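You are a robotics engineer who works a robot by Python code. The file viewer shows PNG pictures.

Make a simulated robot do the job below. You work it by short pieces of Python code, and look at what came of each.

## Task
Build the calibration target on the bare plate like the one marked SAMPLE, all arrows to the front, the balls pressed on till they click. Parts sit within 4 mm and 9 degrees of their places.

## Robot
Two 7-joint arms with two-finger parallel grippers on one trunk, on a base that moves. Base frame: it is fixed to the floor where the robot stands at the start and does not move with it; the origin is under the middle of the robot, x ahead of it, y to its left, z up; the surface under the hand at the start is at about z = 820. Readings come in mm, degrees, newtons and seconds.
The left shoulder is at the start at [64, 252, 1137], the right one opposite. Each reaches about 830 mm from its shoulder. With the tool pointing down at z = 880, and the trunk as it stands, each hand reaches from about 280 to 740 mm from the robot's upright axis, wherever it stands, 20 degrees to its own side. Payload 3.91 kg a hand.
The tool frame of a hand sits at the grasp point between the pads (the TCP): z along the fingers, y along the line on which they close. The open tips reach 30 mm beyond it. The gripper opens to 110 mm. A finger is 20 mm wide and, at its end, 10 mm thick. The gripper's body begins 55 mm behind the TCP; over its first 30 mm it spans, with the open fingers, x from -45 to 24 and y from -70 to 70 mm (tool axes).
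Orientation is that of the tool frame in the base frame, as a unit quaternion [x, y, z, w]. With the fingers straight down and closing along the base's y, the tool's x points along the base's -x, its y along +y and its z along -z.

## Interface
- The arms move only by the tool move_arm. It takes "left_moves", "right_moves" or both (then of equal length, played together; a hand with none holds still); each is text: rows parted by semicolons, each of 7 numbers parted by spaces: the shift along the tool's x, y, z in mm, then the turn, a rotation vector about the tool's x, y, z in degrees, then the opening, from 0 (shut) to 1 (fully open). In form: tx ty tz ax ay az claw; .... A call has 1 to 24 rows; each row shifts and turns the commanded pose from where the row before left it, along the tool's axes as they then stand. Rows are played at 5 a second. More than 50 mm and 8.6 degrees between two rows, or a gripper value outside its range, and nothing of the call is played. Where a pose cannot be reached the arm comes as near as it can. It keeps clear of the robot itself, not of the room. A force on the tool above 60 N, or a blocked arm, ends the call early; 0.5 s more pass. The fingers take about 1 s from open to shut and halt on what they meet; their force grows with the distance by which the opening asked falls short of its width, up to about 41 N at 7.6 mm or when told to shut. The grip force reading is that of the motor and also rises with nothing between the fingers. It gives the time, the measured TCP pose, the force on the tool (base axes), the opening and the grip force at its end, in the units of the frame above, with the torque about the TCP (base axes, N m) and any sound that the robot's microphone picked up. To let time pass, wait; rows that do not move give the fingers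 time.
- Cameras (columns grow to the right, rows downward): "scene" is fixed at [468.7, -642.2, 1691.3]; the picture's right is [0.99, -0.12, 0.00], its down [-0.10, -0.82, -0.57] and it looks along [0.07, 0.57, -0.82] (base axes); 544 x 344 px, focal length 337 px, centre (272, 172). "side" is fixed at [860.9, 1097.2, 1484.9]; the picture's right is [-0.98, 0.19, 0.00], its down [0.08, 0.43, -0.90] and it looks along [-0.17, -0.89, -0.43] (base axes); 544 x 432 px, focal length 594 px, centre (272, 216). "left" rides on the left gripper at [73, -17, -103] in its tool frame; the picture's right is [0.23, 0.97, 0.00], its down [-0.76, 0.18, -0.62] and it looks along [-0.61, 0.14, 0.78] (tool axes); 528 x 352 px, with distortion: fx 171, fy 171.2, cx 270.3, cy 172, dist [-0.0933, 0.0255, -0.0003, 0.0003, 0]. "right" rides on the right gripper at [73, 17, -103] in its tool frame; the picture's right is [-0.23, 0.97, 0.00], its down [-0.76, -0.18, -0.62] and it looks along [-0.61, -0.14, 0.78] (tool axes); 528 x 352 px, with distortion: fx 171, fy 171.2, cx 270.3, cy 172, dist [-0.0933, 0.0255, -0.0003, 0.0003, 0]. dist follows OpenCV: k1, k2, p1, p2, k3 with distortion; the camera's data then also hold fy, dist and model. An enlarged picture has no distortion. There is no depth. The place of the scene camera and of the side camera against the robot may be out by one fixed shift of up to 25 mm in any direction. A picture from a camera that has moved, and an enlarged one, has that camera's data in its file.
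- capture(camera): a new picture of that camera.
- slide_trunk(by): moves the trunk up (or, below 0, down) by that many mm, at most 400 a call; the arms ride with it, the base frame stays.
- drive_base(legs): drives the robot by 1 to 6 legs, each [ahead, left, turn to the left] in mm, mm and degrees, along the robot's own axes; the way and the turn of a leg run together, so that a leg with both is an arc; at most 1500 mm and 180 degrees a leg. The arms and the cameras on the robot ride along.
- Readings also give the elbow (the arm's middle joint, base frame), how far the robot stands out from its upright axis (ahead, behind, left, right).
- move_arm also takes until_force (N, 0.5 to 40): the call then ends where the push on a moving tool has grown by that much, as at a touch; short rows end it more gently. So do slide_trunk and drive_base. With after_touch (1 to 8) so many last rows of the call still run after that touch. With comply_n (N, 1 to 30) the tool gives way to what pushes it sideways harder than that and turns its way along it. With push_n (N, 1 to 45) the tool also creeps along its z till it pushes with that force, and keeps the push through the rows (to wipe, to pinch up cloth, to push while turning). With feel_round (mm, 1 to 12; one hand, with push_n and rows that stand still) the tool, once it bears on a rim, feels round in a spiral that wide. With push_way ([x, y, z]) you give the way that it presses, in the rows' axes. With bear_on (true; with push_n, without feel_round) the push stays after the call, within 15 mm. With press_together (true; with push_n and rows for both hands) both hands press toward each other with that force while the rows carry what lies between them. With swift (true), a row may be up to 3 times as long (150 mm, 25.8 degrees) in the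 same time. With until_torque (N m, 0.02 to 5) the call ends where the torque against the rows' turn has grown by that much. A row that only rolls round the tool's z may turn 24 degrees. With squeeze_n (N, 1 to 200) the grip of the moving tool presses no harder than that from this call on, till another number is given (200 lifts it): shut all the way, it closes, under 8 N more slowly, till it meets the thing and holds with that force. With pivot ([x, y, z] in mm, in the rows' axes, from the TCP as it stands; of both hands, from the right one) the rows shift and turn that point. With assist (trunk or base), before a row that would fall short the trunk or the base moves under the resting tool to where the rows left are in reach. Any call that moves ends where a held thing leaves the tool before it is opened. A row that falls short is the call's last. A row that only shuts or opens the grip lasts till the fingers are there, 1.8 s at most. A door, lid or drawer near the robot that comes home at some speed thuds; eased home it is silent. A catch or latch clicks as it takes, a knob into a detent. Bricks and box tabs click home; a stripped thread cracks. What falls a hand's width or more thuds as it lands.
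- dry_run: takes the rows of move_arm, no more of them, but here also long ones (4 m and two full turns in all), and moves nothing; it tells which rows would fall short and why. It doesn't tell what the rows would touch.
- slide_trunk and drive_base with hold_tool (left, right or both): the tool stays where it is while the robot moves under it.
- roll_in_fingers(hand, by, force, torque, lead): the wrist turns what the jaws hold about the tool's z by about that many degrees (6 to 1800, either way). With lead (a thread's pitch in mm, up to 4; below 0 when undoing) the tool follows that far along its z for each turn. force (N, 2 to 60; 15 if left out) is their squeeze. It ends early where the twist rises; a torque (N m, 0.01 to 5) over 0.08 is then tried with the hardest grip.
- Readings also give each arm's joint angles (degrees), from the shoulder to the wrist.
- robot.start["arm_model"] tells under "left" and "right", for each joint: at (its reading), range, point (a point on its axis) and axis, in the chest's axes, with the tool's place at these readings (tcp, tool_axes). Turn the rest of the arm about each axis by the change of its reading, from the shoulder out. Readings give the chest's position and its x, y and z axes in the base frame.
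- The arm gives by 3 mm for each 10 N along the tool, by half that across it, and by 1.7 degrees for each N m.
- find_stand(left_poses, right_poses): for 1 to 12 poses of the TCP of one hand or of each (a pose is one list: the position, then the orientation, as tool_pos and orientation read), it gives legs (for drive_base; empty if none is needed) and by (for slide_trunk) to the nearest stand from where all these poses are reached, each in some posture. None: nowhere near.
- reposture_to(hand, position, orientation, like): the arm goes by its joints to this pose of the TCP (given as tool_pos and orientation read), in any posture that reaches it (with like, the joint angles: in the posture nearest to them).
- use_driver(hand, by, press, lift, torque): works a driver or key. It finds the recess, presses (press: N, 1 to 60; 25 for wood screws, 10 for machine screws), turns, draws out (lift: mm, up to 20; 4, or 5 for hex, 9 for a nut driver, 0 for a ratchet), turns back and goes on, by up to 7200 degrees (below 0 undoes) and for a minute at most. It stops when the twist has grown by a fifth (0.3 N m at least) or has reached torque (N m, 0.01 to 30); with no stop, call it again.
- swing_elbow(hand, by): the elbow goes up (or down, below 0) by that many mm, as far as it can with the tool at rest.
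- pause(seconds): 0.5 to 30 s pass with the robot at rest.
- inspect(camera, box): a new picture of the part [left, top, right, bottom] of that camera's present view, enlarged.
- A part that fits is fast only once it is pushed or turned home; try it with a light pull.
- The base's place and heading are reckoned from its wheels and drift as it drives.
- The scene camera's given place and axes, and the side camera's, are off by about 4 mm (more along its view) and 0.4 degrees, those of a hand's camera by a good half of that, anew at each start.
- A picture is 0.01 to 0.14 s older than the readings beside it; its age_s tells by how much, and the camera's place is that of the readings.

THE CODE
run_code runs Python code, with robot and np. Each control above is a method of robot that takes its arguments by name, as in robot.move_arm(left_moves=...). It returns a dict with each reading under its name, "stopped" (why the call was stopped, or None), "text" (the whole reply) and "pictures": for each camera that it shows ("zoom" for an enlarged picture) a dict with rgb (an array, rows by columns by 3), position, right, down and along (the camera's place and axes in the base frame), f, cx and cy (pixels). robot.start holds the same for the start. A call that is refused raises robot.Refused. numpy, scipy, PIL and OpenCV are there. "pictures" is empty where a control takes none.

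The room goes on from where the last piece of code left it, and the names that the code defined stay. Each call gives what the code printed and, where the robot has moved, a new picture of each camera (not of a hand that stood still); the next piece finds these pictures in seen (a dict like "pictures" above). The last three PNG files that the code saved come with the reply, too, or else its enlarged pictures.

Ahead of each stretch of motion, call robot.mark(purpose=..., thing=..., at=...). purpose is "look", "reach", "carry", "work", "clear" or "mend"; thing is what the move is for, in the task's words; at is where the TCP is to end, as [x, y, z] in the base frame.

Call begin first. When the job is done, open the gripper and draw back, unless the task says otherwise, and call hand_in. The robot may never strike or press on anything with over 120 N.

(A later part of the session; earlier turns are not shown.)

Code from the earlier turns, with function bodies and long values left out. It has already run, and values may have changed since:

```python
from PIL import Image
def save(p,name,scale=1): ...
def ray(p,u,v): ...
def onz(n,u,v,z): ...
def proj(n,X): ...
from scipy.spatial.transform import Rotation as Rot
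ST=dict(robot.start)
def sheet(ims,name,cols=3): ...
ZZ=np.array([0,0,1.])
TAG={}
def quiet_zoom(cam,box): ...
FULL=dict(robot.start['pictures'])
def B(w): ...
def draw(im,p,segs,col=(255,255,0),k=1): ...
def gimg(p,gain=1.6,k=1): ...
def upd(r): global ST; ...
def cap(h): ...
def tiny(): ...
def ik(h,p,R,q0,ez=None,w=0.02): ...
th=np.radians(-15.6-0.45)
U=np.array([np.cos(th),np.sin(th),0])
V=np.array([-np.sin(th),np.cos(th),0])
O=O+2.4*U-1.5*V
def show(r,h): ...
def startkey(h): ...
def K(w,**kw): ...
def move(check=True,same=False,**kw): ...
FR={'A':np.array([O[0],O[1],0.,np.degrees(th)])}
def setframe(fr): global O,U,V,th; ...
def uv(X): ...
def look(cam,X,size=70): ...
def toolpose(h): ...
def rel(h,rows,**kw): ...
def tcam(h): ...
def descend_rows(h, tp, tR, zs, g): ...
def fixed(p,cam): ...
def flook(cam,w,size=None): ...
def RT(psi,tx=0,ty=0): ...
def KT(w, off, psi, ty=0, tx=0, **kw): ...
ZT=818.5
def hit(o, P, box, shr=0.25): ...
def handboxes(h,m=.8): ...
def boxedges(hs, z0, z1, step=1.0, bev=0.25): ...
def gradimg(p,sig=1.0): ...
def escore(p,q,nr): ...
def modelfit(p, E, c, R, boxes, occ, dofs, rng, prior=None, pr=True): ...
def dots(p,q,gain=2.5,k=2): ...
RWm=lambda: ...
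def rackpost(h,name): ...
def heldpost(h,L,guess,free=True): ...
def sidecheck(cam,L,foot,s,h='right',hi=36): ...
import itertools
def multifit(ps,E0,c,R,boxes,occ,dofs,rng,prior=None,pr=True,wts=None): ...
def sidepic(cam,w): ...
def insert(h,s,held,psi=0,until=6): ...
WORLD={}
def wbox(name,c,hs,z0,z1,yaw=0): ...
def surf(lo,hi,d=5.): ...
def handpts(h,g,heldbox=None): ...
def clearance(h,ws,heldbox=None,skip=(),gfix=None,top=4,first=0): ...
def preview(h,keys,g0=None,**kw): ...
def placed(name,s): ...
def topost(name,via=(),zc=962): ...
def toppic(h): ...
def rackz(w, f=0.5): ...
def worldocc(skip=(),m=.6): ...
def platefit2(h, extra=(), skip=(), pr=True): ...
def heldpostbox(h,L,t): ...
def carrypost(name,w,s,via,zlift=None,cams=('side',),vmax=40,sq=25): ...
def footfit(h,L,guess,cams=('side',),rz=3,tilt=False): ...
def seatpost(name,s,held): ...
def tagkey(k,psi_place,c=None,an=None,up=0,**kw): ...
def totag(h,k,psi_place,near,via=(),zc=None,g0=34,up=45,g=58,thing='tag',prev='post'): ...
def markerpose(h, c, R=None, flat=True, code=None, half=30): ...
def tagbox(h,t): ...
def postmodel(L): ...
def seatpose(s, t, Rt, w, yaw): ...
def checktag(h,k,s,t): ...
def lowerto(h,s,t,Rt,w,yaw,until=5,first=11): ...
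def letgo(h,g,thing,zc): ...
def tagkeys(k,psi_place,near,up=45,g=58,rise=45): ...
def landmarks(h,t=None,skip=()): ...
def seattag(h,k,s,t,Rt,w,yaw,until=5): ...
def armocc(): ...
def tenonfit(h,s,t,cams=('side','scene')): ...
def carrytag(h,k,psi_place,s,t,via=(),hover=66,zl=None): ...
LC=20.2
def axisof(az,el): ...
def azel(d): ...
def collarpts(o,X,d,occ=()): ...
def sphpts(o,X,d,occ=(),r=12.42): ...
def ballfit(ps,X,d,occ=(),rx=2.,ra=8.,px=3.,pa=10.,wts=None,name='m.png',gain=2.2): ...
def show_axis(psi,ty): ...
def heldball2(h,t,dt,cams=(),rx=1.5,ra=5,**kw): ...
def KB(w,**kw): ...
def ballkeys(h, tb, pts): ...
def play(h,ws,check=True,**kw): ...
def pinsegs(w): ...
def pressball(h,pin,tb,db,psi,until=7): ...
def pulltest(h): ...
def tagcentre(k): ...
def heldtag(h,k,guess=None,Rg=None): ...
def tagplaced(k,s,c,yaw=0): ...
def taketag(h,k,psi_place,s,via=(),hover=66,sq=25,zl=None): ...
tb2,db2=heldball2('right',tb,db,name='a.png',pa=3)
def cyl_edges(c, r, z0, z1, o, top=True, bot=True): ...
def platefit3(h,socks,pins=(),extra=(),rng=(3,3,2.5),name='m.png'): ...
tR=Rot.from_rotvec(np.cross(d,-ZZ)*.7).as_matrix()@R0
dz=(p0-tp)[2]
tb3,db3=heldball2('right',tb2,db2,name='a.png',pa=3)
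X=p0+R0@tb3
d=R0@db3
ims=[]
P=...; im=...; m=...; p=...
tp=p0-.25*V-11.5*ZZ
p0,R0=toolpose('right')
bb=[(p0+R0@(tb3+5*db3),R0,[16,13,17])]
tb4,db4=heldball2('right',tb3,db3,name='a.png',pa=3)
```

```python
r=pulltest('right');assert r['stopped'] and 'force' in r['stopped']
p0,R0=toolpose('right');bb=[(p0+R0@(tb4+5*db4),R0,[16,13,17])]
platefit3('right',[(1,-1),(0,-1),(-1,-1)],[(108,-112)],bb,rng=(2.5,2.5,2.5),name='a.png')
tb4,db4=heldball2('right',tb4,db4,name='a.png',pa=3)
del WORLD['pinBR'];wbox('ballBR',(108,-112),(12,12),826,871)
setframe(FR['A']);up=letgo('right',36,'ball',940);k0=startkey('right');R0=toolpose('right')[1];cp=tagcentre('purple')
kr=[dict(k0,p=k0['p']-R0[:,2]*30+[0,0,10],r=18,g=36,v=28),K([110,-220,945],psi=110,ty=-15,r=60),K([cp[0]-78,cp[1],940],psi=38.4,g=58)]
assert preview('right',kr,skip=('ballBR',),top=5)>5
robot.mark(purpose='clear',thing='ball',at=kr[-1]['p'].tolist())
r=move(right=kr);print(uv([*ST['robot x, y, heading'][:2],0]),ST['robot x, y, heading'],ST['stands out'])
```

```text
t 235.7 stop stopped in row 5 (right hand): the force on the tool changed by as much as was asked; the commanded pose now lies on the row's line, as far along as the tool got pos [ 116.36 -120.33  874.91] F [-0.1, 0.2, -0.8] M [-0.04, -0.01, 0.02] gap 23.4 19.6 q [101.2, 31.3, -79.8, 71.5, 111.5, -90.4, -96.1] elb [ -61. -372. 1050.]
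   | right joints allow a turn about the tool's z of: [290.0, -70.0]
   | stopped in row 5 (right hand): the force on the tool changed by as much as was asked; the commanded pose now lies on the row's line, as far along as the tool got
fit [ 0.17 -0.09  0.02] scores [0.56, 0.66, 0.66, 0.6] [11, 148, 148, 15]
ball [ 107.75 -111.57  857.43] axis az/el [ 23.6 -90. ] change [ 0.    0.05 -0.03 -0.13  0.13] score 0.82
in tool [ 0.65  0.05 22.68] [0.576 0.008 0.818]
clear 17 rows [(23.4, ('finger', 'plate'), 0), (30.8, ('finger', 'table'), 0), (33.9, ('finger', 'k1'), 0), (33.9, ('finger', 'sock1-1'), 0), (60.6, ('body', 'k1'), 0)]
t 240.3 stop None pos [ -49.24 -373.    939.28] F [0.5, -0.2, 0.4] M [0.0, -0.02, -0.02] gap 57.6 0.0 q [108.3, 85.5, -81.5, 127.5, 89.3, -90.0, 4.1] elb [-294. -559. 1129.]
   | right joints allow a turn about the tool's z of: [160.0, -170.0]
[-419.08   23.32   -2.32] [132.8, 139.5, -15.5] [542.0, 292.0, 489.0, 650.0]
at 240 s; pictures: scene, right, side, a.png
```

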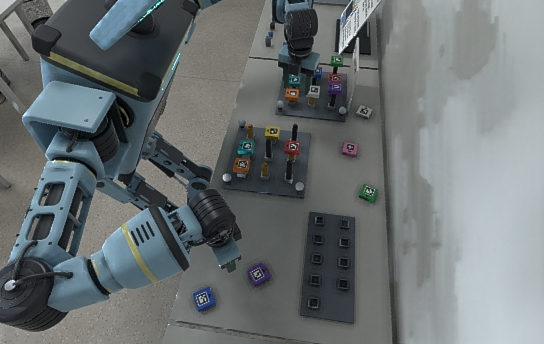

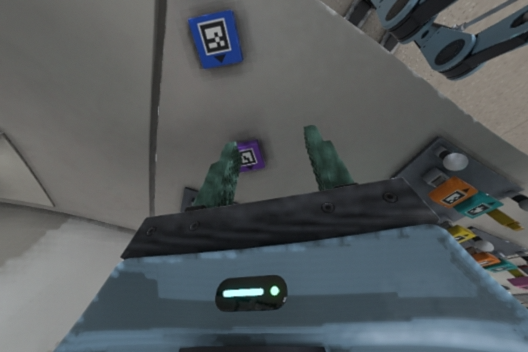

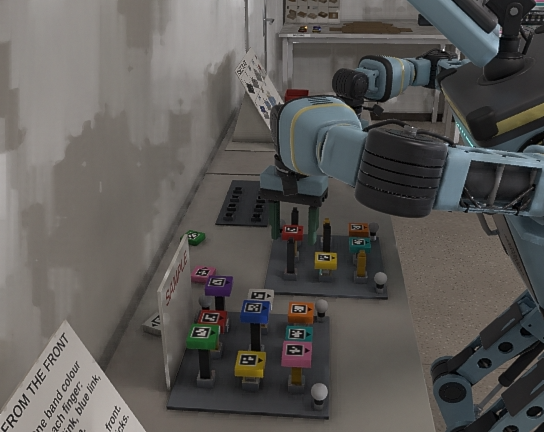

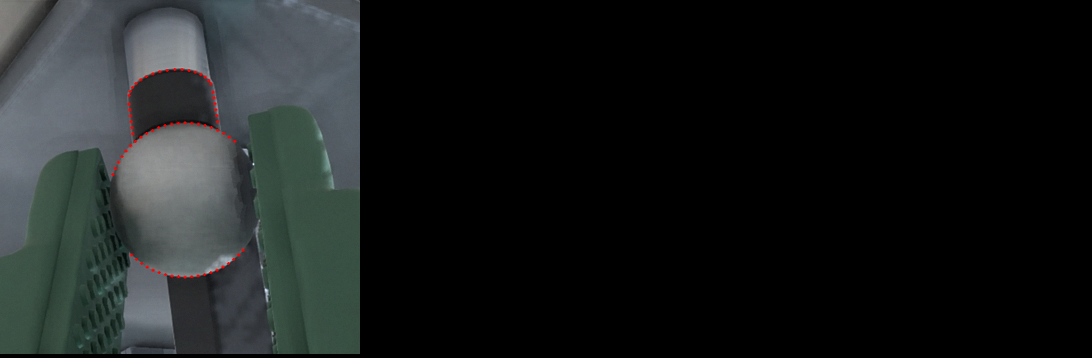

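```python
sa=fixed(robot.start['pictures']['scene'],'scene')
print('seams',uv(onz(sa,200,327,B([0,0,ZT])[2])),uv(onz(sa,262,58,B([0,0,ZT])[2])))
for q in [(146,298),(178,298),(147,282)]: print('foot plate',uv(onz(sa,*q,0)))
def segdist(a,b,box):
    P=a+(b-a)*np.linspace(0,1,40)[:,None];c,R,hs=box;d=np.abs((P-c)@R)-hs;return np.linalg.norm(np.maximum(d,0),axis=1).min()
def whitekey(lean,c=None,an=None,back=0,**kw):
    c=tagcentre('white') if c is None else c;an=TAG['white'][1] if an is None else an;a=np.radians(an);l=np.radians(lean)
    tip=np.array([c[0]+3*np.cos(a),c[1]+3*np.sin(a),c[2]-13.5+10*np.sin(l)]);return KT(tip,[0,0,30+back],an,-lean,**kw)
for h,du,dv in [('left',85,0),('left',85,-30),('right',90,88)]:
  for lean in (28,34,40):
    k=whitekey(lean);p=k['p']-du*U-dv*V;R=RT(k['psi'],0,k['ty']);out=[]
    for ez in (1060,1100,1150):
        q,e,pts=ik(h,p,R,ST[h+'_joint angles'] if h=='right' else [107,11,-87,52,-73,74,-67],ez,w=.003);P=np.array([uv(x) for x in pts])+[du,dv,0]
        out.append((ez,round(e,1),round(segdist(P[3],P[5],WORLD['sign'])),round(segdist(P[3],P[5],WORLD['S_purple'])),P[3][:2].round().tolist()))
    print(h,du,dv,lean,round(np.linalg.norm(P[5]-P[1])),q.round(),out)
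for lean in (28,34,40):
    k=whitekey(lean,g=56);ws=[(k['p'],RT(k['psi'],0,k['ty']),56/110)]*2;clearance('left',ws,skip=('white','table'),first=1,top=5)
ims=[gimg(quiet_zoom('right',[330,0,528,132]),1.5),gimg(quiet_zoom('left',[0,20,200,290]),1.5)];sheet(ims,'m.png',2)
```

```text
seams [ -86.1  -514.82  818.5 ] [-108.35  518.33  818.5 ]
foot plate [-559.45 -299.75   -2.32]
foot plate [-406.45 -277.     -2.32]
foot plate [-582.24 -225.29   -2.32]
left 85 0 28 562 [ 123.   16. -123.   69.  -98.   78.  -56.] [(1060, np.float64(0.0), 44, 104, [41.0, 369.0]), (1100, np.float64(0.0), 48, 114, [49.0, 366.0]), (1150, np.float64(0.0), 57, 123, [55.0, 346.0])]
left 85 0 34 561 [ 123.   13. -125.   69. -101.   80.  -52.] [(1060, np.float64(0.0), 56, 100, [44.0, 359.0]), (1100, np.float64(0.0), 59, 111, [52.0, 354.0]), (1150, np.float64(0.0), 68, 122, [58.0, 331.0])]
left 85 0 40 562 [ 123.   10. -129.   69. -103.   82.  -49.] [(1060, np.float64(0.0), 69, 95, [47.0, 348.0]), (1100, np.float64(0.0), 70, 109, [55.0, 340.0]), (1150, np.float64(0.0), 79, 122, [60.0, 314.0])]
left 85 -30 28 556 [ 123.   20. -122.   71. -100.   77.  -57.] [(1060, np.float64(0.0), 46, 105, [34.0, 361.0]), (1100, np.float64(0.0), 50, 114, [42.0, 358.0]), (1150, np.float64(0.0), 58, 124, [49.0, 339.0])]
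left 85 -30 34 555 [ 123.   18. -124.   71. -103.   79.  -53.] [(1060, np.float64(0.0), 59, 100, [37.0, 352.0]), (1100, np.float64(0.0), 61, 111, [45.0, 347.0]), (1150, np.float64(0.0), 69, 122, [53.0, 326.0])]
left 85 -30 40 555 [ 123.   15. -128.   71. -106.   81.  -50.] [(1060, np.float64(0.0), 71, 96, [40.0, 342.0]), (1100, np.float64(0.0), 73, 109, [49.0, 335.0]), (1150, np.float64(0.0), 81, 123, [56.0, 309.0])]
right 90 88 28 619 [ 124.  -19. -147.   42.  164.  -37.  -39.] [(1060, np.float64(0.0), 82, 132, [52.0, -56.0]), (1100, np.float64(0.0), 82, 132, [57.0, -50.0]), (1150, np.float64(0.5), 82, 131, [47.0, -14.0])]
right 90 88 34 607 [ 124.  -13. -140.   49.  160.  -29.  -41.] [(1060, np.float64(0.0), 98, 133, [58.0, -84.0]), (1100, np.float64(0.0), 98, 133, [63.0, -77.0]), (1150, np.float64(0.0), 98, 133, [56.0, -41.0])]
right 90 88 40 596 [ 124.  -10. -138.   55.  164.  -22.  -47.] [(1060, np.float64(0.0), 115, 136, [61.0, -107.0]), (1100, np.float64(0.0), 115, 136, [67.0, -97.0]), (1150, np.float64(0.0), 115, 136, [61.0, -61.0])]
clear 2 rows [(-3.7, ('body', 'sign'), 1), (-2.0, ('wrist', 'sign'), 1), (2.1, ('finger', 'sign'), 1), (15.8, ('finger', 'sballb'), 1), (17.4, ('body', 'sballb'), 1)]
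clear 2 rows [(-3.9, ('body', 'sign'), 1), (1.8, ('finger', 'sign'), 1), (11.5, ('body', 'sballb'), 1), (11.5, ('finger', 'sballb'), 1), (14.8, ('wrist', 'sign'), 1)]
clear 2 rows [(-2.2, ('body', 'sign'), 1), (1.8, ('finger', 'sign'), 1), (5.0, ('body', 'sballb'), 1), (8.5, ('finger', 'sballb'), 1), (19.1, ('finger', 'splate'), 1)]
at 240 s; pictures: m.png
```

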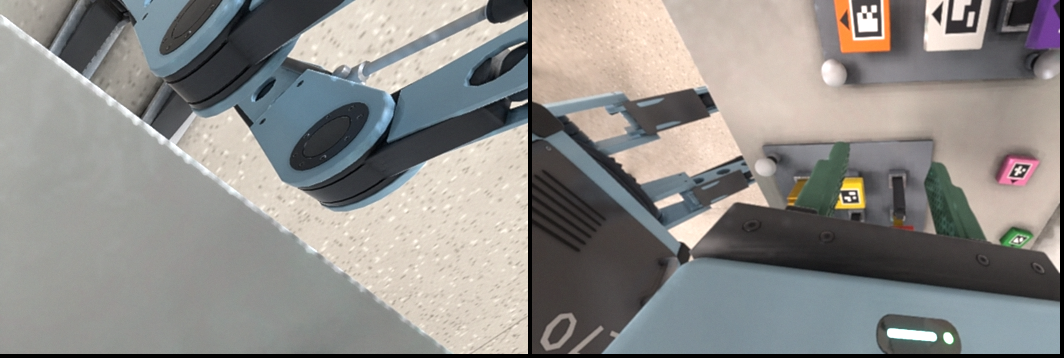

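```python
cap('left');cap('right');setframe(FR['A'])
for h,qs in(('left',[(121,216),(150,177),(394,215),(417,250)]),('right',[(122,256),(145,218),(406,178),(439,221)])):
    p0,R0=toolpose(h);o,Rc=tcam(h);f=dict(FULL[h]);f.update(position=o,right=Rc[:,0],down=Rc[:,1],along=Rc[:,2])
    for q in qs:
        o_,d=ray(f,*q);a=R0.T@(o_-p0);d=R0.T@d;print(h,q,[(x,(a+d*(x-a[0])/d[0])[1:].round(1).tolist()) for x in(24,20)])
def handsegs(h,boxes):
    p0,R0=toolpose(h);S=[]
    for lo,hi in boxes:
        C=np.array(list(itertools.product(*zip(lo,hi))))
        for i in range(8):
            for j in range(i):
                if (C[i]!=C[j]).sum()==1: S.append((p0+R0@C[i],p0+R0@C[j]))
    return S
bx=[([-24,-52,-85],[24,52,-55]),([-32,-50,-135],[32,50,-85]),([-46,-22,-125],[-20,22,-55])]
p=flook('side',uv(toolpose('left')[0])+[0,0,90],260);im=draw(gimg(p,1.8,2),p,handsegs('left',bx),k=2);Image.fromarray(im).save('m.png')
p=flook('scene',uv(toolpose('left')[0])+[0,0,90],260);im=draw(gimg(p,1.5,2),p,handsegs('left',bx),k=2);Image.fromarray(im).save('a.png')
```

```text
left (121, 216) [(24, [-52.9, -75.6]), (20, [-55.7, -73.3])]
left (150, 177) [(24, [-53.5, -58.0]), (20, [-56.4, -54.1])]
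left (394, 215) [(24, [52.0, -57.5]), (20, [57.7, -53.6])]
left (417, 250) [(24, [52.1, -74.6]), (20, [57.9, -72.1])]
right (122, 256) [(24, [-53.0, -74.6]), (20, [-58.8, -72.4])]
right (145, 218) [(24, [-54.0, -56.8]), (20, [-59.9, -53.1])]
right (406, 178) [(24, [55.2, -57.6]), (20, [58.4, -53.9])]
right (439, 221) [(24, [53.7, -75.7]), (20, [56.8, -73.5])]
at 240 s; pictures: m.png, a.png
```

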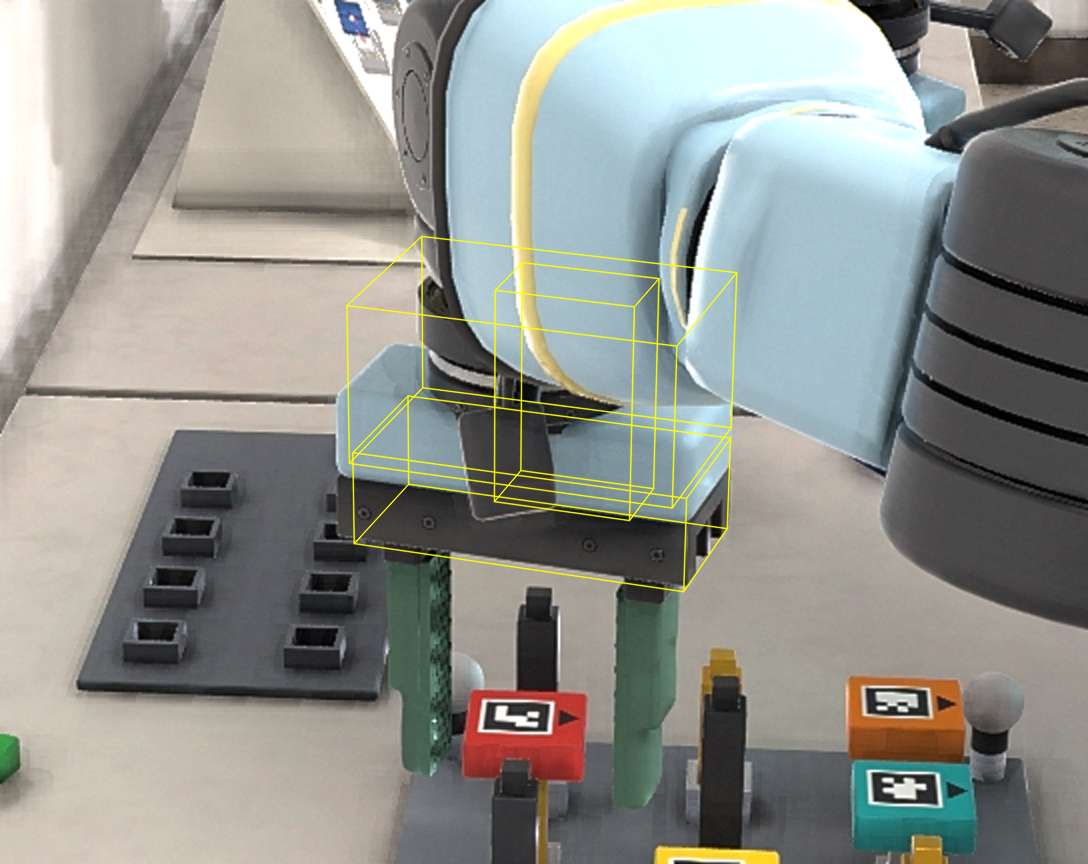

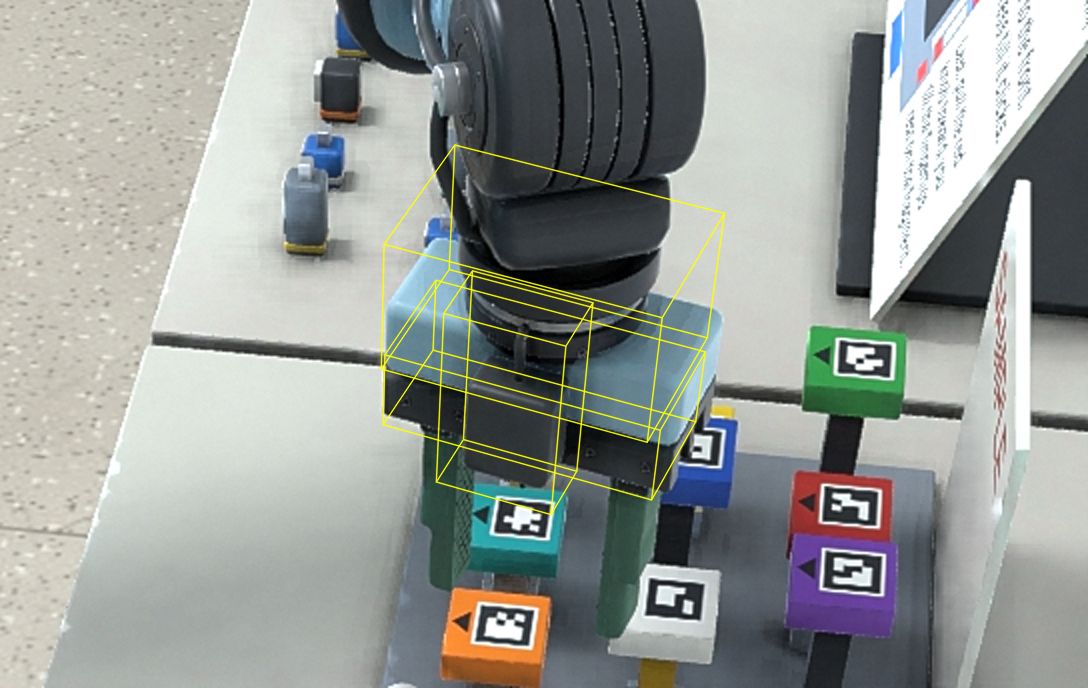

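```python
def handpts(h,g,heldbox=None):
    g=g/2;cy=17 if h=='right' else -17;S={}
    S['finger']=np.concatenate([surf([-10,g,5],[10,g+10.5,30],4),surf([-12,g,-55],[12,g+18,5])]);S['finger']=np.r_[S['finger'],S['finger']*[1,-1,1]]
    S['body']=np.concatenate([surf([-22,-58.5,-102],[22,58.5,-55],6),surf([-46,-20,-120],[-20,20,-58],7),surf([-36,-36,-140],[36,36,-100],8)])
    S['wrist']=surf([-50,-50,-245],[50,50,-140],10);S['camera']=surf([30,cy-21,-135],[100,cy+21,-86],7)
    if heldbox is not None: S['held']=surf(*heldbox,4)
    return S
robot.mark(purpose='reach',thing='pink tag',at=tagkey('pink',180,near=255)['p'].tolist())
r=upd(robot.drive_base(legs=[[82,0,0]]));show(r,'left');print(r['robot x, y, heading'],uv([*r['robot x, y, heading'][:2],0]))
STAND='B';FR['B']=FR['A'].copy();cap('left');cap('right')
for h in('left','right'):
    lm=landmarks(h);print(h,{k:(v-TAG[k][0]).round(2) for k,v in lm.items()},uv(toolpose(h)[0]))
tiny()
```

```text
t 241.7 stop None pos [143.06 172.3  997.38] F [0.7, -0.2, -0.8] M [0.0, 0.0, -0.01] gap 58.1 0.0 q [134.6, 35.2, -102.8, 105.8, -76.5, 83.7, 142.8] elb [  -2.  445. 1211.]
[210.0, 117.5, -15.8] [-338.8    23.61   -2.32]
left {'S_orange': array([-2.7 , -1.52, -2.43]), 'S_white': array([-2.86, -1.66, -2.34])} [140.32 171.56 996.59]
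right {'purple': array([-1.52, -0.27,  1.31])} [  32.89 -370.99  940.02]
at 242 s; pictures: scene, right, left, side, none.png
```

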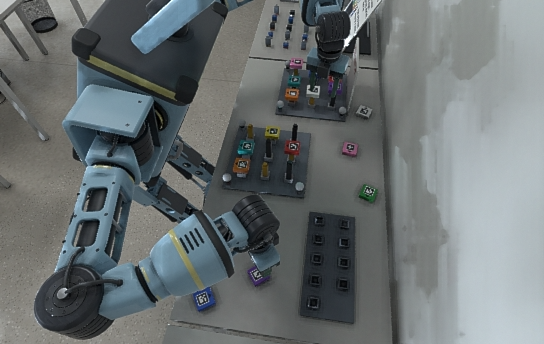

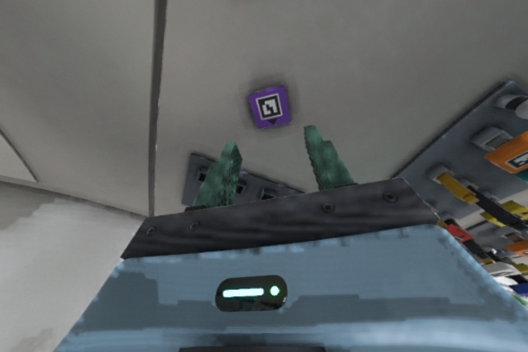

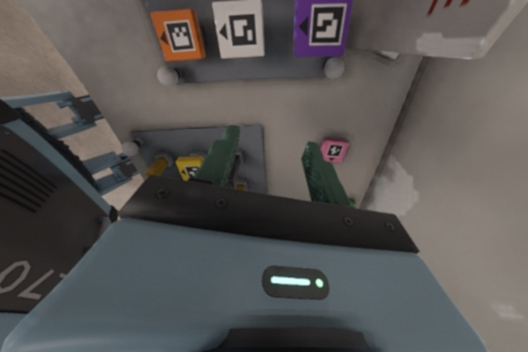

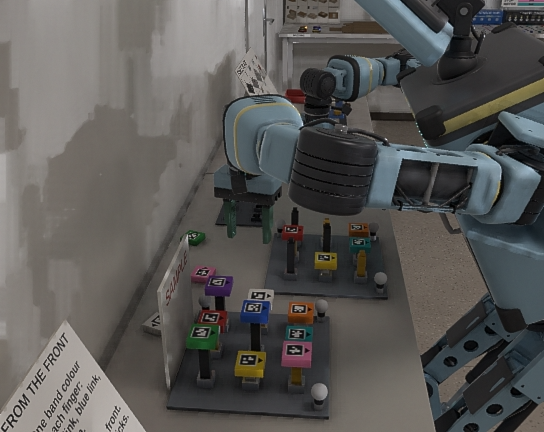

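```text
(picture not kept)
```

```python
for k,b in WORLD.items(): print(k,[np.round(x,1).tolist() if hasattr(x,'__len__') else x for x in b])
print(TAG)
print({k:v for k,v in ST.items() if k not in('pictures','text')})
from PIL import Image
for c in ['scene','side']:
    p=robot.capture(camera=c)['pictures'][c];Image.fromarray(p['rgb']).resize((p['rgb'].shape[1]*2,p['rgb'].shape[0]*2),Image.LANCZOS).save(c+'.png')
p=cap('left');Image.fromarray(p['rgb']).resize((1056,704),Image.LANCZOS).save('l.png')
```

```text
S_teal [[42.3, 329.9, 871.3], [[-1.0, -0.0, 0.0], [0.0, -1.0, 0.0], [0.0, 0.0, 1.0]], [22.0, 22.0, 7.5]]
S_tealp [[42.3, 329.9, 844.9], [[1.0, 0.0, 0.0], [0.0, 1.0, 0.0], [0.0, 0.0, 1.0]], [8.0, 8.0, 18.9]]
S_pink [[42.3, 401.9, 895.3], [[-1.0, -0.0, 0.0], [0.0, -1.0, 0.0], [0.0, 0.0, 1.0]], [22.0, 22.0, 7.5]]
S_pinkp [[42.3, 401.9, 856.9], [[1.0, 0.0, 0.0], [0.0, 1.0, 0.0], [0.0, 0.0, 1.0]], [8.0, 8.0, 30.9]]
S_green [[186.3, 401.9, 919.3], [[-1.0, -0.0, 0.0], [0.0, -1.0, 0.0], [0.0, 0.0, 1.0]], [22.0, 22.0, 7.5]]
S_greenp [[186.3, 401.9, 868.9], [[1.0, 0.0, 0.0], [0.0, 1.0, 0.0], [0.0, 0.0, 1.0]], [8.0, 8.0, 42.9]]
S_yellow [[114.3, 401.9, 871.3], [[-1.0, -0.0, 0.0], [0.0, -1.0, 0.0], [0.0, 0.0, 1.0]], [22.0, 22.0, 7.5]]
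S_yellowp [[114.3, 401.9, 844.9], [[1.0, 0.0, 0.0], [0.0, 1.0, 0.0], [0.0, 0.0, 1.0]], [8.0, 8.0, 18.9]]
k1 [[72.0, -72.0, 872.0], [[1.0, 0.0, 0.0], [0.0, 1.0, 0.0], [0.0, 0.0, 1.0]], [8.0, 8.0, 46.0]]
y1 [[72.0, 0.0, 860.0], [[1.0, 0.0, 0.0], [0.0, 1.0, 0.0], [0.0, 0.0, 1.0]], [8.0, 8.0, 34.0]]
w1 [[0.0, 72.0, 848.0], [[1.0, 0.0, 0.0], [0.0, 1.0, 0.0], [0.0, 0.0, 1.0]], [8.0, 8.0, 22.0]]
k2 [[72.0, 72.0, 872.0], [[1.0, 0.0, 0.0], [0.0, 1.0, 0.0], [0.0, 0.0, 1.0]], [8.0, 8.0, 46.0]]
w2 [[-72.0, -72.0, 848.0], [[1.0, 0.0, 0.0], [0.0, 1.0, 0.0], [0.0, 0.0, 1.0]], [8.0, 8.0, 22.0]]
w3 [[-72.0, 0.0, 848.0], [[1.0, 0.0, 0.0], [0.0, 1.0, 0.0], [0.0, 0.0, 1.0]], [8.0, 8.0, 22.0]]
y2 [[0.0, -72.0, 860.0], [[1.0, 0.0, 0.0], [0.0, 1.0, 0.0], [0.0, 0.0, 1.0]], [8.0, 8.0, 34.0]]
y3 [[-72.0, 72.0, 860.0], [[1.0, 0.0, 0.0], [0.0, 1.0, 0.0], [0.0, 0.0, 1.0]], [8.0, 8.0, 34.0]]
k3 [[0.0, 0.0, 872.0], [[1.0, 0.0, 0.0], [0.0, 1.0, 0.0], [0.0, 0.0, 1.0]], [8.0, 8.0, 46.0]]
orange [[-71.8, -71.6, 870.3], [[1.0, 0.0, 0.0], [0.0, 1.0, 0.0], [0.0, 0.0, 1.0]], [22.0, 22.0, 7.5]]
teal [[-71.8, -1.1, 870.4], [[1.0, 0.0, 0.0], [0.0, 1.0, 0.0], [0.0, 0.0, 1.0]], [22.0, 22.0, 7.5]]
yellow [[0.6, 72.1, 870.0], [[1.0, 0.0, 0.0], [0.0, 1.0, 0.0], [0.0, 0.0, 1.0]], [22.0, 22.0, 7.5]]
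ballFL [[-108.0, 112.0, 848.5], [[1.0, 0.0, 0.0], [0.0, 1.0, 0.0], [0.0, 0.0, 1.0]], [12.0, 12.0, 22.5]]
red [[72.4, -0.5, 894.5], [[1.0, 0.0, 0.0], [0.0, 1.0, 0.0], [0.0, 0.0, 1.0]], [22.0, 22.0, 7.5]]
ballBR [[108.0, -112.0, 848.5], [[1.0, 0.0, 0.0], [0.0, 1.0, 0.0], [0.0, 0.0, 1.0]], [12.0, 12.0, 22.5]]
{'blue': (array([ -94.25, -454.41,  833.43]), np.float64(33.275917904313985), '1011010010111111'), 'purple': (array([  27.94, -375.59,  833.43]), np.float64(38.3969045730295), '1011100111011110'), 'red': (array([ 75.92,  -0.5 , 902.  ]), 180.0, '0101001100101110'), 'orange': (array([-67.84, -71.61, 877.84]), 180.0, '1110110111101101'), 'green': (array([313.67, -82.35, 833.43]), np.float64(-109.61831139038861), '0111101111010100'), 'pink': (array([256.77,  79.19, 833.43]), np.float64(-97.6558203259805), '0010011010110010'), 'yellow': (array([  4.58,  72.07, 877.51]), 180.0, '0100110000010101'), 'teal': (array([-67.82,  -1.07, 877.88]), 180.0, '0100111101111010'), 'white': (array([302.08, 252.33, 833.4 ]), np.float64(68.55524877420335), '0111011100011100'), 'S_orange': (array([ 46.3, 257.9, 878.8]), 180.0, '1110110111101101'), 'S_white': (array([118.3, 257.9, 902.8]), 180.0, '0111011100011100'), 'S_purple': (array([190.3, 257.9, 926.8]), 180.0, '1011100111011110'), 'S_blue': (array([118.3, 329.9, 926.8]), 180.0, '1011010010111111'), 'S_red': (array([190.3, 329.9, 902.8]), 180.0, '0101001100101110'), 'S_teal': (array([ 46.3, 329.9, 878.8]), 180.0, '0100111101111010'), 'S_pink': (array([ 46.3, 401.9, 902.8]), 180.0, '0010011010110010'), 'S_green': (array([190.3, 401.9, 926.8]), 180.0, '0111101111010100'), 'S_yellow': (array([118.3, 401.9, 878.8]), 180.0, '0100110000010101')}
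{'stopped': None, 'clock': 241.7, 'left_tool_pos': [714.2, 126.6, 999.7], 'left_orientation': [0.871, 0.491, -0.003, 0.0], 'left_contact_force': [0.7, -0.2, -0.8], 'left_moment': [0.0, 0.0, -0.01], 'left_finger_gap': 58.1, 'left_finger_force': 0.0, 'left_joint angles': [134.6, 35.2, -102.8, 105.8, -76.5, 83.7, 142.8], 'left_elbow': [650.6, 429.1, 1212.9], 'right_tool_pos': [458.2, -366.4, 941.3], 'right_orientation': [-0.192, 0.981, -0.001, 0.002], 'right_contact_force': [-0.3, 0.8, -0.3], 'right_moment': [0.01, 0.0, -0.01], 'right_finger_gap': 57.6, 'right_finger_force': 0.0, 'right_joint angles': [108.2, 85.6, -81.5, 127.6, 89.3, -90.0, 3.9], 'right_elbow': [166.3, -472.9, 1131.4], 'trunk travel left (down, up)': [-398.0, 116.0], 'robot x, y, heading': [210.0, 117.5, -15.8], 'stands out': [543.0, 291.0, 489.0, 650.0], 'chest position': [256.1, 105.0, 1143.9], 'chest axes': [[0.8573, -0.2423, -0.4542], [0.272, 0.9623, 0.0], [0.4371, -0.1235, 0.8909]], 'arm_model': {'left': {'at': [133.99, 3.97, -76.77, 85.9, -73.41, 104.98, -93.78], 'range': [[-66.0, 170.0], [-23.0, 147.0], [-147.0, 147.0], [2.0, 144.0], [-164.0, 164.0], [-115.0, 115.0], [-172.0, 172.0]], 'point': [[20.0, 182.0, 0.0], [20.0, 252.0, 0.0], [91.7, 258.9, 69.2], [255.5, 245.9, 236.9], [271.5, 155.3, 282.8], [259.2, -46.0, 337.2], [284.0, -46.0, 288.1]], 'axis': [[0.0, -1.0, 0.0], [-0.6945, 0.0, 0.7194], [-0.7177, -0.0692, -0.6929], [0.6875, -0.2283, -0.6894], [0.0589, 0.9637, -0.2604], [0.8899, 0.0675, 0.451], [-0.4521, 0.0003, 0.892]], 'slides': [False, False, False, False, False, False, False], 'tcp': [345.1, -46.1, 167.7], 'tool_axes': [[-0.892, -0.0016, -0.4521], [-0.0013, 1.0, -0.001], [0.4521, -0.0003, -0.892]]}, 'right': {'at': [36.41, 99.66, 16.77, 131.32, 115.13, -102.78, 44.85], 'range': [[-66.0,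 170.0], [-23.0, 147.0], [-147.0, 147.0], [2.0, 144.0], [-164.0, 164.0], [-115.0, 115.0], [-172.0, 172.0]], 'point': [[20.0, -182.0, 0.0], [20.0, -252.0, 0.0], [10.1, -350.4, 13.5], [4.9, -578.6, 68.9], [65.5, -532.3, 137.8], [173.6, -388.8, 244.2], [198.5, -388.8, 195.2]], 'axis': [[0.0, -1.0, 0.0], [-0.8048, 0.0, -0.5936], [-0.0996, -0.9858, 0.1351], [-0.7924, 0.1607, 0.5884], [0.5177, 0.6872, 0.5096], [0.6285, -0.7096, 0.3184], [0.4516, -0.0004, -0.8922]], 'slides': [False, False, False, False, False, False, False], 'tcp': [259.4, -388.8, 74.7], 'tool_axes': [[-0.8922, 0.0009, -0.4516], [0.0009, 1.0, 0.0], [0.4516, -0.0004, -0.8922]]}}, "left joints allow a turn about the tool's z of": [310.0, -30.0], "right joints allow a turn about the tool's z of": [160.0, -170.0], 'left_mean force': [-0.2, -0.38, 0.13], 'right_mean force': [-0.35, 0.01, -0.07], 'heard': 'snap', 'stopped in row 11 (right hand)': "the force on the tool changed by as much as was asked; the commanded pose now lies on the row's line, as far along as the tool got", 'stopped in row 3 (right hand)': "the force on the tool changed by as much as was asked; the commanded pose now lies on the row's line, as far along as the tool got", 'stopped in row 7 (right hand)': 'the held thing left the tool; the commanded pose is now the measured one', 'stopped in row 10 (right hand)': "the force on the tool changed by as much as was asked; the commanded pose now lies on the row's line, as far along as the tool got", 'stopped in row 4 (right hand)': "the force on the tool changed by as much as was asked; the commanded pose now lies on the row's line, as far along as the tool got", 'stopped in row 9 (right hand)': "the force on the tool changed by as much as was asked; the commanded pose now lies on the row's line, as far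 along as the tool got", 'stopped in row 9 (left hand)': "the force on the tool changed by as much as was asked; the commanded pose now lies on the row's line, as far along as the tool got", 'stopped in row 12 (left hand)': "the force on the tool changed by as much as was asked; the commanded pose now lies on the row's line, as far along as the tool got", 'stopped in row 3 (left hand)': "the force on the tool changed by as much as was asked; the commanded pose now lies on the row's line, as far along as the tool got", 'stopped in row 5 (right hand)': "the force on the tool changed by as much as was asked; the commanded pose now lies on the row's line, as far along as the tool got"}
at 242 s; pictures: scene.png, side.png, l.png
```

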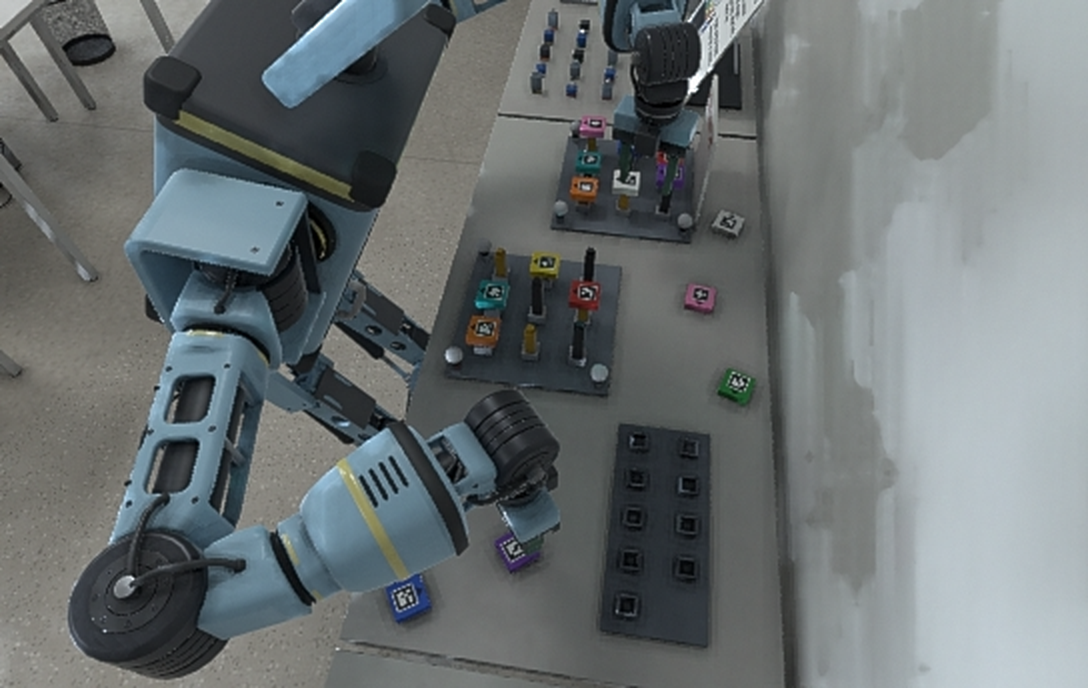

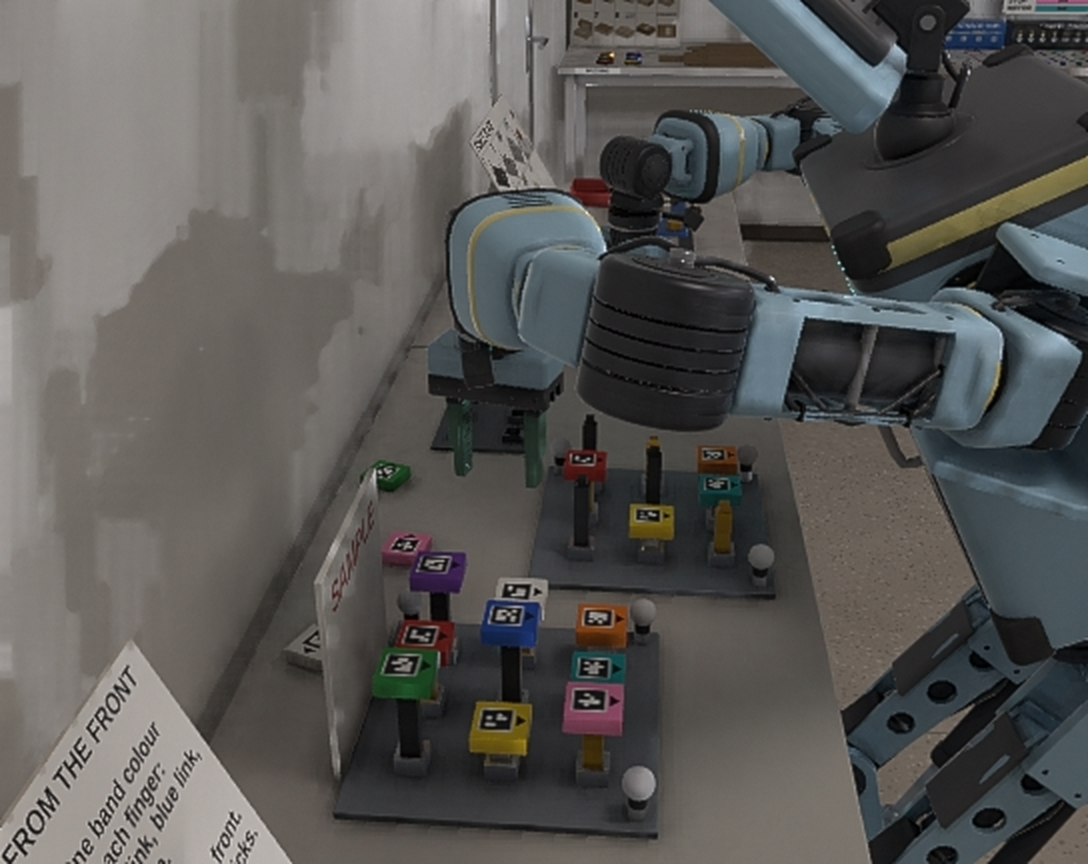

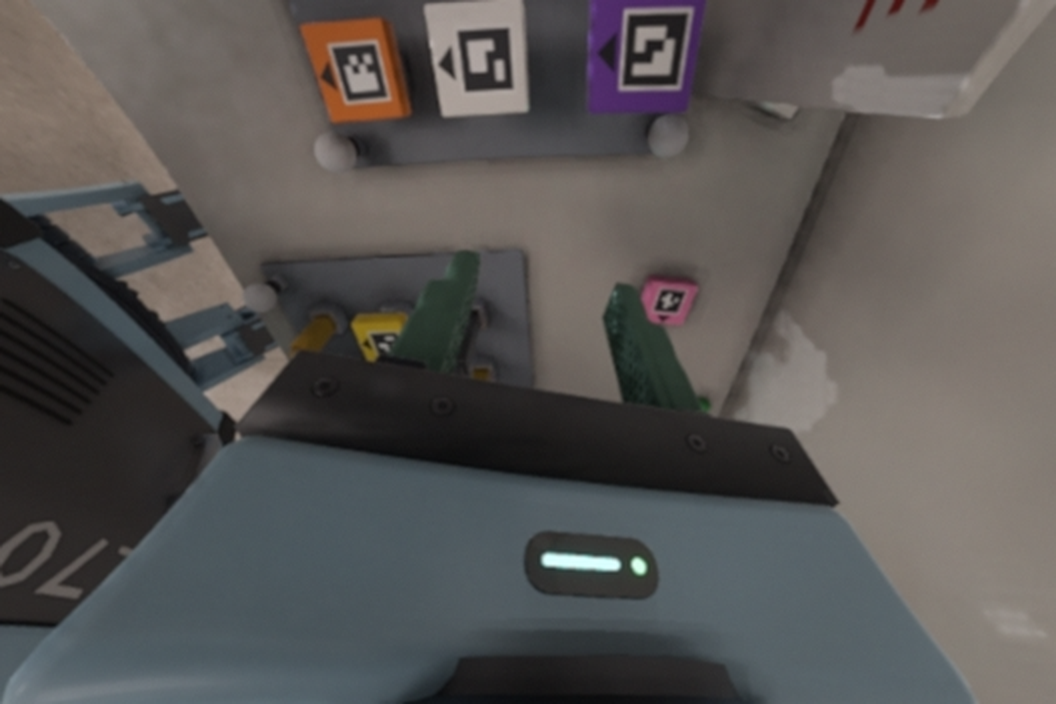

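```python
print(list(WORLD))
for k in ['sign','wall','table']:
    if k in WORLD: print(k,WORLD[k])
print(uv(np.array(ST['left_elbow'])))
kl=tagkeys('pink',180,255);print([(uv(k['p']),k['psi']) for k in kl])
preview('left',kl);move(left=kl,check='only');
```

```text
['table', 'wall', 'plate', 'rack', 'sock-1-1', 'sock-10', 'sock-11', 'sock0-1', 'sock00', 'sock01', 'sock1-1', 'sock10', 'sock11', 'ballFR', 'splate', 'sign', 'sballa', 'sballb', 'sballc', 'blue', 'purple', 'green', 'pink', 'white', 'S_orange', 'S_orangep', 'S_white', 'S_whitep', 'S_purple', 'S_purplep', 'S_blue', 'S_bluep', 'S_red', 'S_redp', 'S_teal', 'S_tealp', 'S_pink', 'S_pinkp', 'S_green', 'S_greenp', 'S_yellow', 'S_yellowp', 'k1', 'y1', 'w1', 'k2', 'w2', 'w3', 'y2', 'y3', 'k3', 'orange', 'teal', 'yellow', 'ballFL', 'red', 'ballBR']
sign (array([243.5 , 329.5 , 914.25]), array([[1., 0., 0.],
       [0., 1., 0.],
       [0., 0., 1.]]), array([ 4.  , 88.  , 95.75]))
wall (array([ 474.,    0., 1000.]), array([[1., 0., 0.],
       [0., 1., 0.],
       [0., 0., 1.]]), array([ 100., 1500., 1000.]))
table (array([101.  ,   0.  , 799.25]), array([[1., 0., 0.],
       [0., 1., 0.],
       [0., 0., 1.]]), array([ 262.5 , 1500.  ,   19.25]))
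[  -2.    445.26 1210.58]
[(array([256.3 ,  75.7 , 941.13]), np.float64(262.34417967401953)), (array([256.3 ,  75.7 , 896.13]), np.float64(262.34417967401953))]
clear 8 rows [(33.4, ('finger', 'pink'), 7), (47.6, ('finger', 'table'), 7), (61.5, ('wrist', 'wall'), 6), (74.5, ('finger', 'S_purple'), 0)]
8 rows: every row is in reach
at 242 s; pictures: scene, side
```

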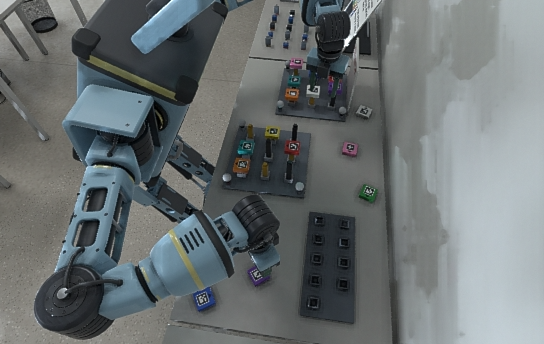

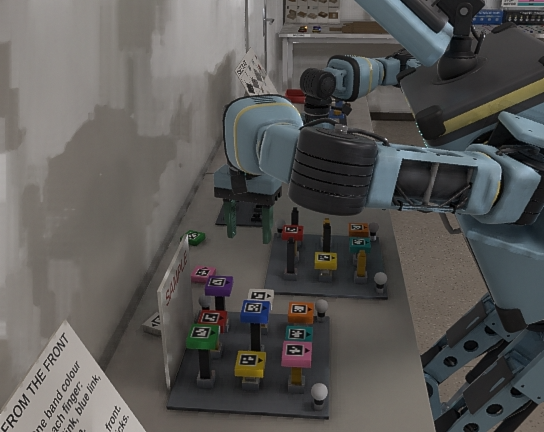

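```python
def armclear(h,key,ez,q0=None):
    R=RT(key['psi'],key['tx'],key['ty']);q,e,pts=ik(h,key['p'],R,ST[h+'_joint angles'] if q0 is None else q0,ez)
    P=np.array([uv(x) for x in pts]);return q.round(0),round(e,1),P[3].round(0),P[5].round(0),round(segdist(P[3],P[5],WORLD['sign']),0)
kp=tagkey('pink',180,near=255)
for ez in(1050,1100,1150,1200): print(ez,armclear('left',kp,ez))
```

```text
1050 (array([ 101.,    9.,  -79.,   64., -108.,   90.,  135.]), np.float64(0.0), array([  47.,  303., 1048.]), array([ 256.,   76., 1041.]), np.float64(105.0))
1100 (array([112.,   9., -98.,  64., -91.,  79., 137.]), np.float64(0.0), array([  56.,  304., 1098.]), array([ 256.,   76., 1041.]), np.float64(111.0))
1150 (array([ 122.,    6., -118.,   64.,  -72.,   68.,  135.]), np.float64(0.0), array([  59.,  288., 1148.]), array([ 256.,   76., 1041.]), np.float64(126.0))
1200 (array([ 132.,   -2., -141.,   64.,  -46.,   56.,  127.]), np.float64(0.0), array([  52.,  246., 1197.]), array([ 256.,   76., 1041.]), np.float64(146.0))
at 242 s; pictures: none, as the robot has not moved
```

```python
robot.mark(purpose='reach',thing='pink tag',at=kp['p'].tolist())
r=move(left=kl)
cc,Rr,a,e,p=markerpose('left',B(TAG['pink'][0]),code=TAG['pink'][2]);print(uv(cc),a,e)
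save(p,'m.png')
```

```text
t 243.8 stop None pos [258.33  76.32 895.68] F [-0.6, 1.3, -0.3] M [-0.05, -0.03, 0.01] gap 58.1 0.1 q [120.3, 9.2, -104.9, 65.2, -80.9, 78.4, 136.3] elb [  57.  302. 1141.]
   | left joints allow a turn about the tool's z of: [300.0, -50.0]
[254.66  76.99 832.98] [-97.71] 0.04152556063141333
at 244 s; pictures: scene, left, side, m.png
```

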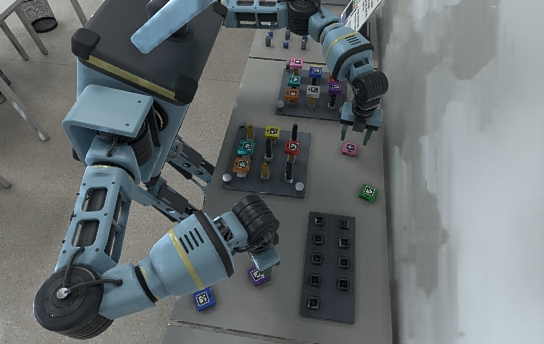

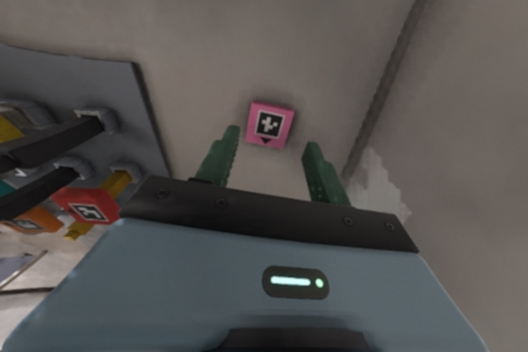

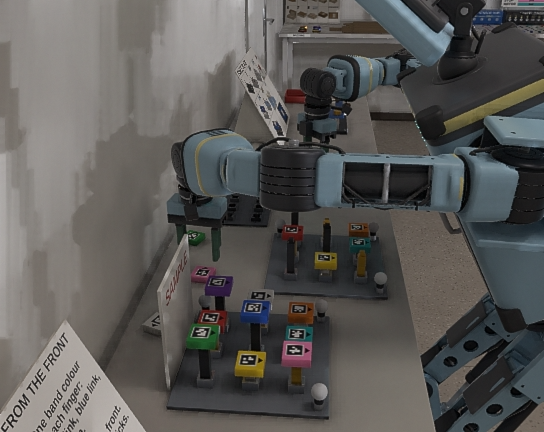

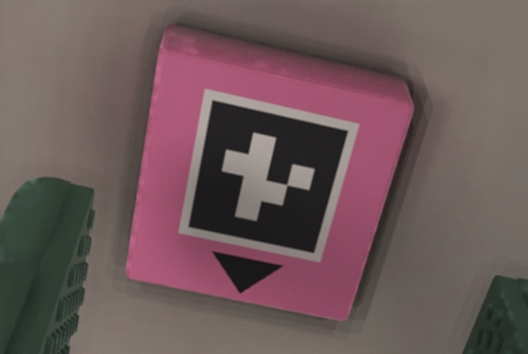

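```python
FR['B']=np.array(FR['B'],float)+np.r_[-2*U-1.5*V-0.2*ZZ,0];setframe(FR['B'])
t,Rt,w,yaw=taketag('left','pink',180,(-1,1),via=[dict(p=B([170,76,988]),r=60,v=45)],zl=900)
```

```text
pink [256.19  75.   833.18] [-97.7]
t 245.9 stop None pos [256.85  75.46 852.38] F [0.0, 0.1, 0.3] M [0.03, 0.0, -0.01] gap 43.6 23.4 q [116.1, 8.5, -106.6, 64.1, -83.3, 74.6, 137.1] elb [  58.  299. 1118.]
   | left joints allow a turn about the tool's z of: [300.0, -30.0]
tag top centre in tool [-0.03 -0.15 17.89] yaw [0.06] res 0.02 | free tilt [ 0.07  0.05 -0.02] 0.01
clear 14 rows [(38.1, ('held', 'k2'), 7), (41.7, ('finger', 'k2'), 7), (63.7, ('wrist', 'wall'), 1)]
t 249.2 stop None pos [-71.38  74.84 993.78] F [-0.4, 0.2, -1.0] M [-0.01, 0.04, 0.0] gap 43.6 23.8 q [134.0, 19.6, -91.8, 137.0, -76.3, 80.9, 115.7] elb [  37.  364. 1223.]
   | left joints allow a turn about the tool's z of: [290.0, -60.0]
tag top centre in tool [-0.02 -0.15 17.87] yaw [0.06] res 0.05 | free tilt [ 0.07  0.06 -0.04] 0.01
plate [-0.66  0.23 -0.68 -0.11] [12.65  8.7 ] med 0.032 {(-1, 1): 23, (0, -1): 30, (0, 0): 30}
fit [ 0.98 -0.11  0.11] scores [0.64, 0.67, 0.66] [95, 150, 147]
post [-71.02  71.89 826.  ] 0.11162832400606704
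at 249 s; pictures: scene, left, side, m.png
```

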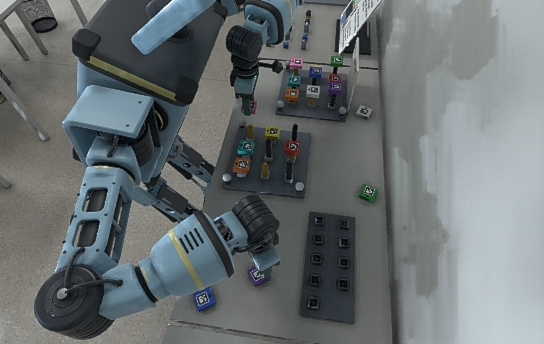

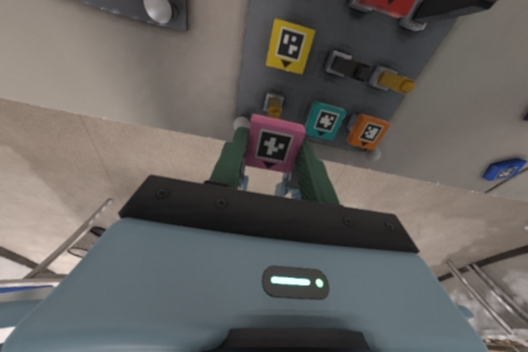

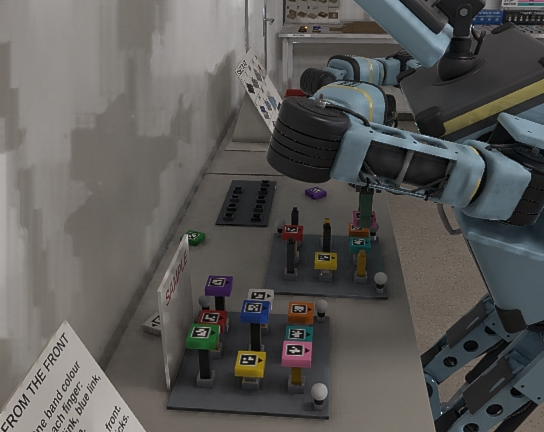

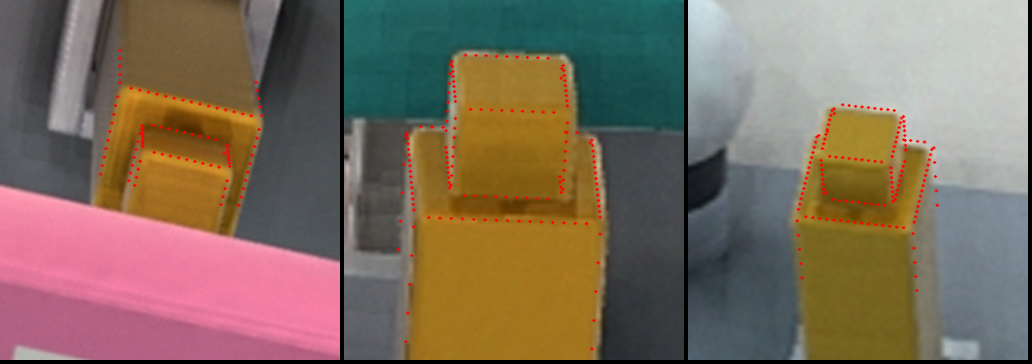

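```python
lm=landmarks('left',t,('pink',));print({a:(b-TAG[a][0]).round(2).tolist() for a,b in lm.items()})
fr_=np.array([*O,np.degrees(th)])
x=platefit3('left',[(-1,1),(0,0),(0,-1)],extra=[tagbox('left',t)],name='m2.png');print(x)
setframe(fr_)
w1,y1,_=tenonfit('left',(-1,1),t,cams=());print(w1,y1)
```

```text
{'orange': [0.37, 0.1, -0.43], 'yellow': [-0.16, 0.09, 0.05], 'teal': [0.24, 0.61, -0.78]}
fit [0.03 0.04 0.23] scores [0.76, 0.79, 0.81] [98, 136, 103]
[0.03 0.04 0.23]
fit [ 1.07 -0.07 -0.01] scores [0.66] [95]
[-70.93  71.93 826.  ] -0.010400711313015086
at 249 s; pictures: m2.png, m.png
```

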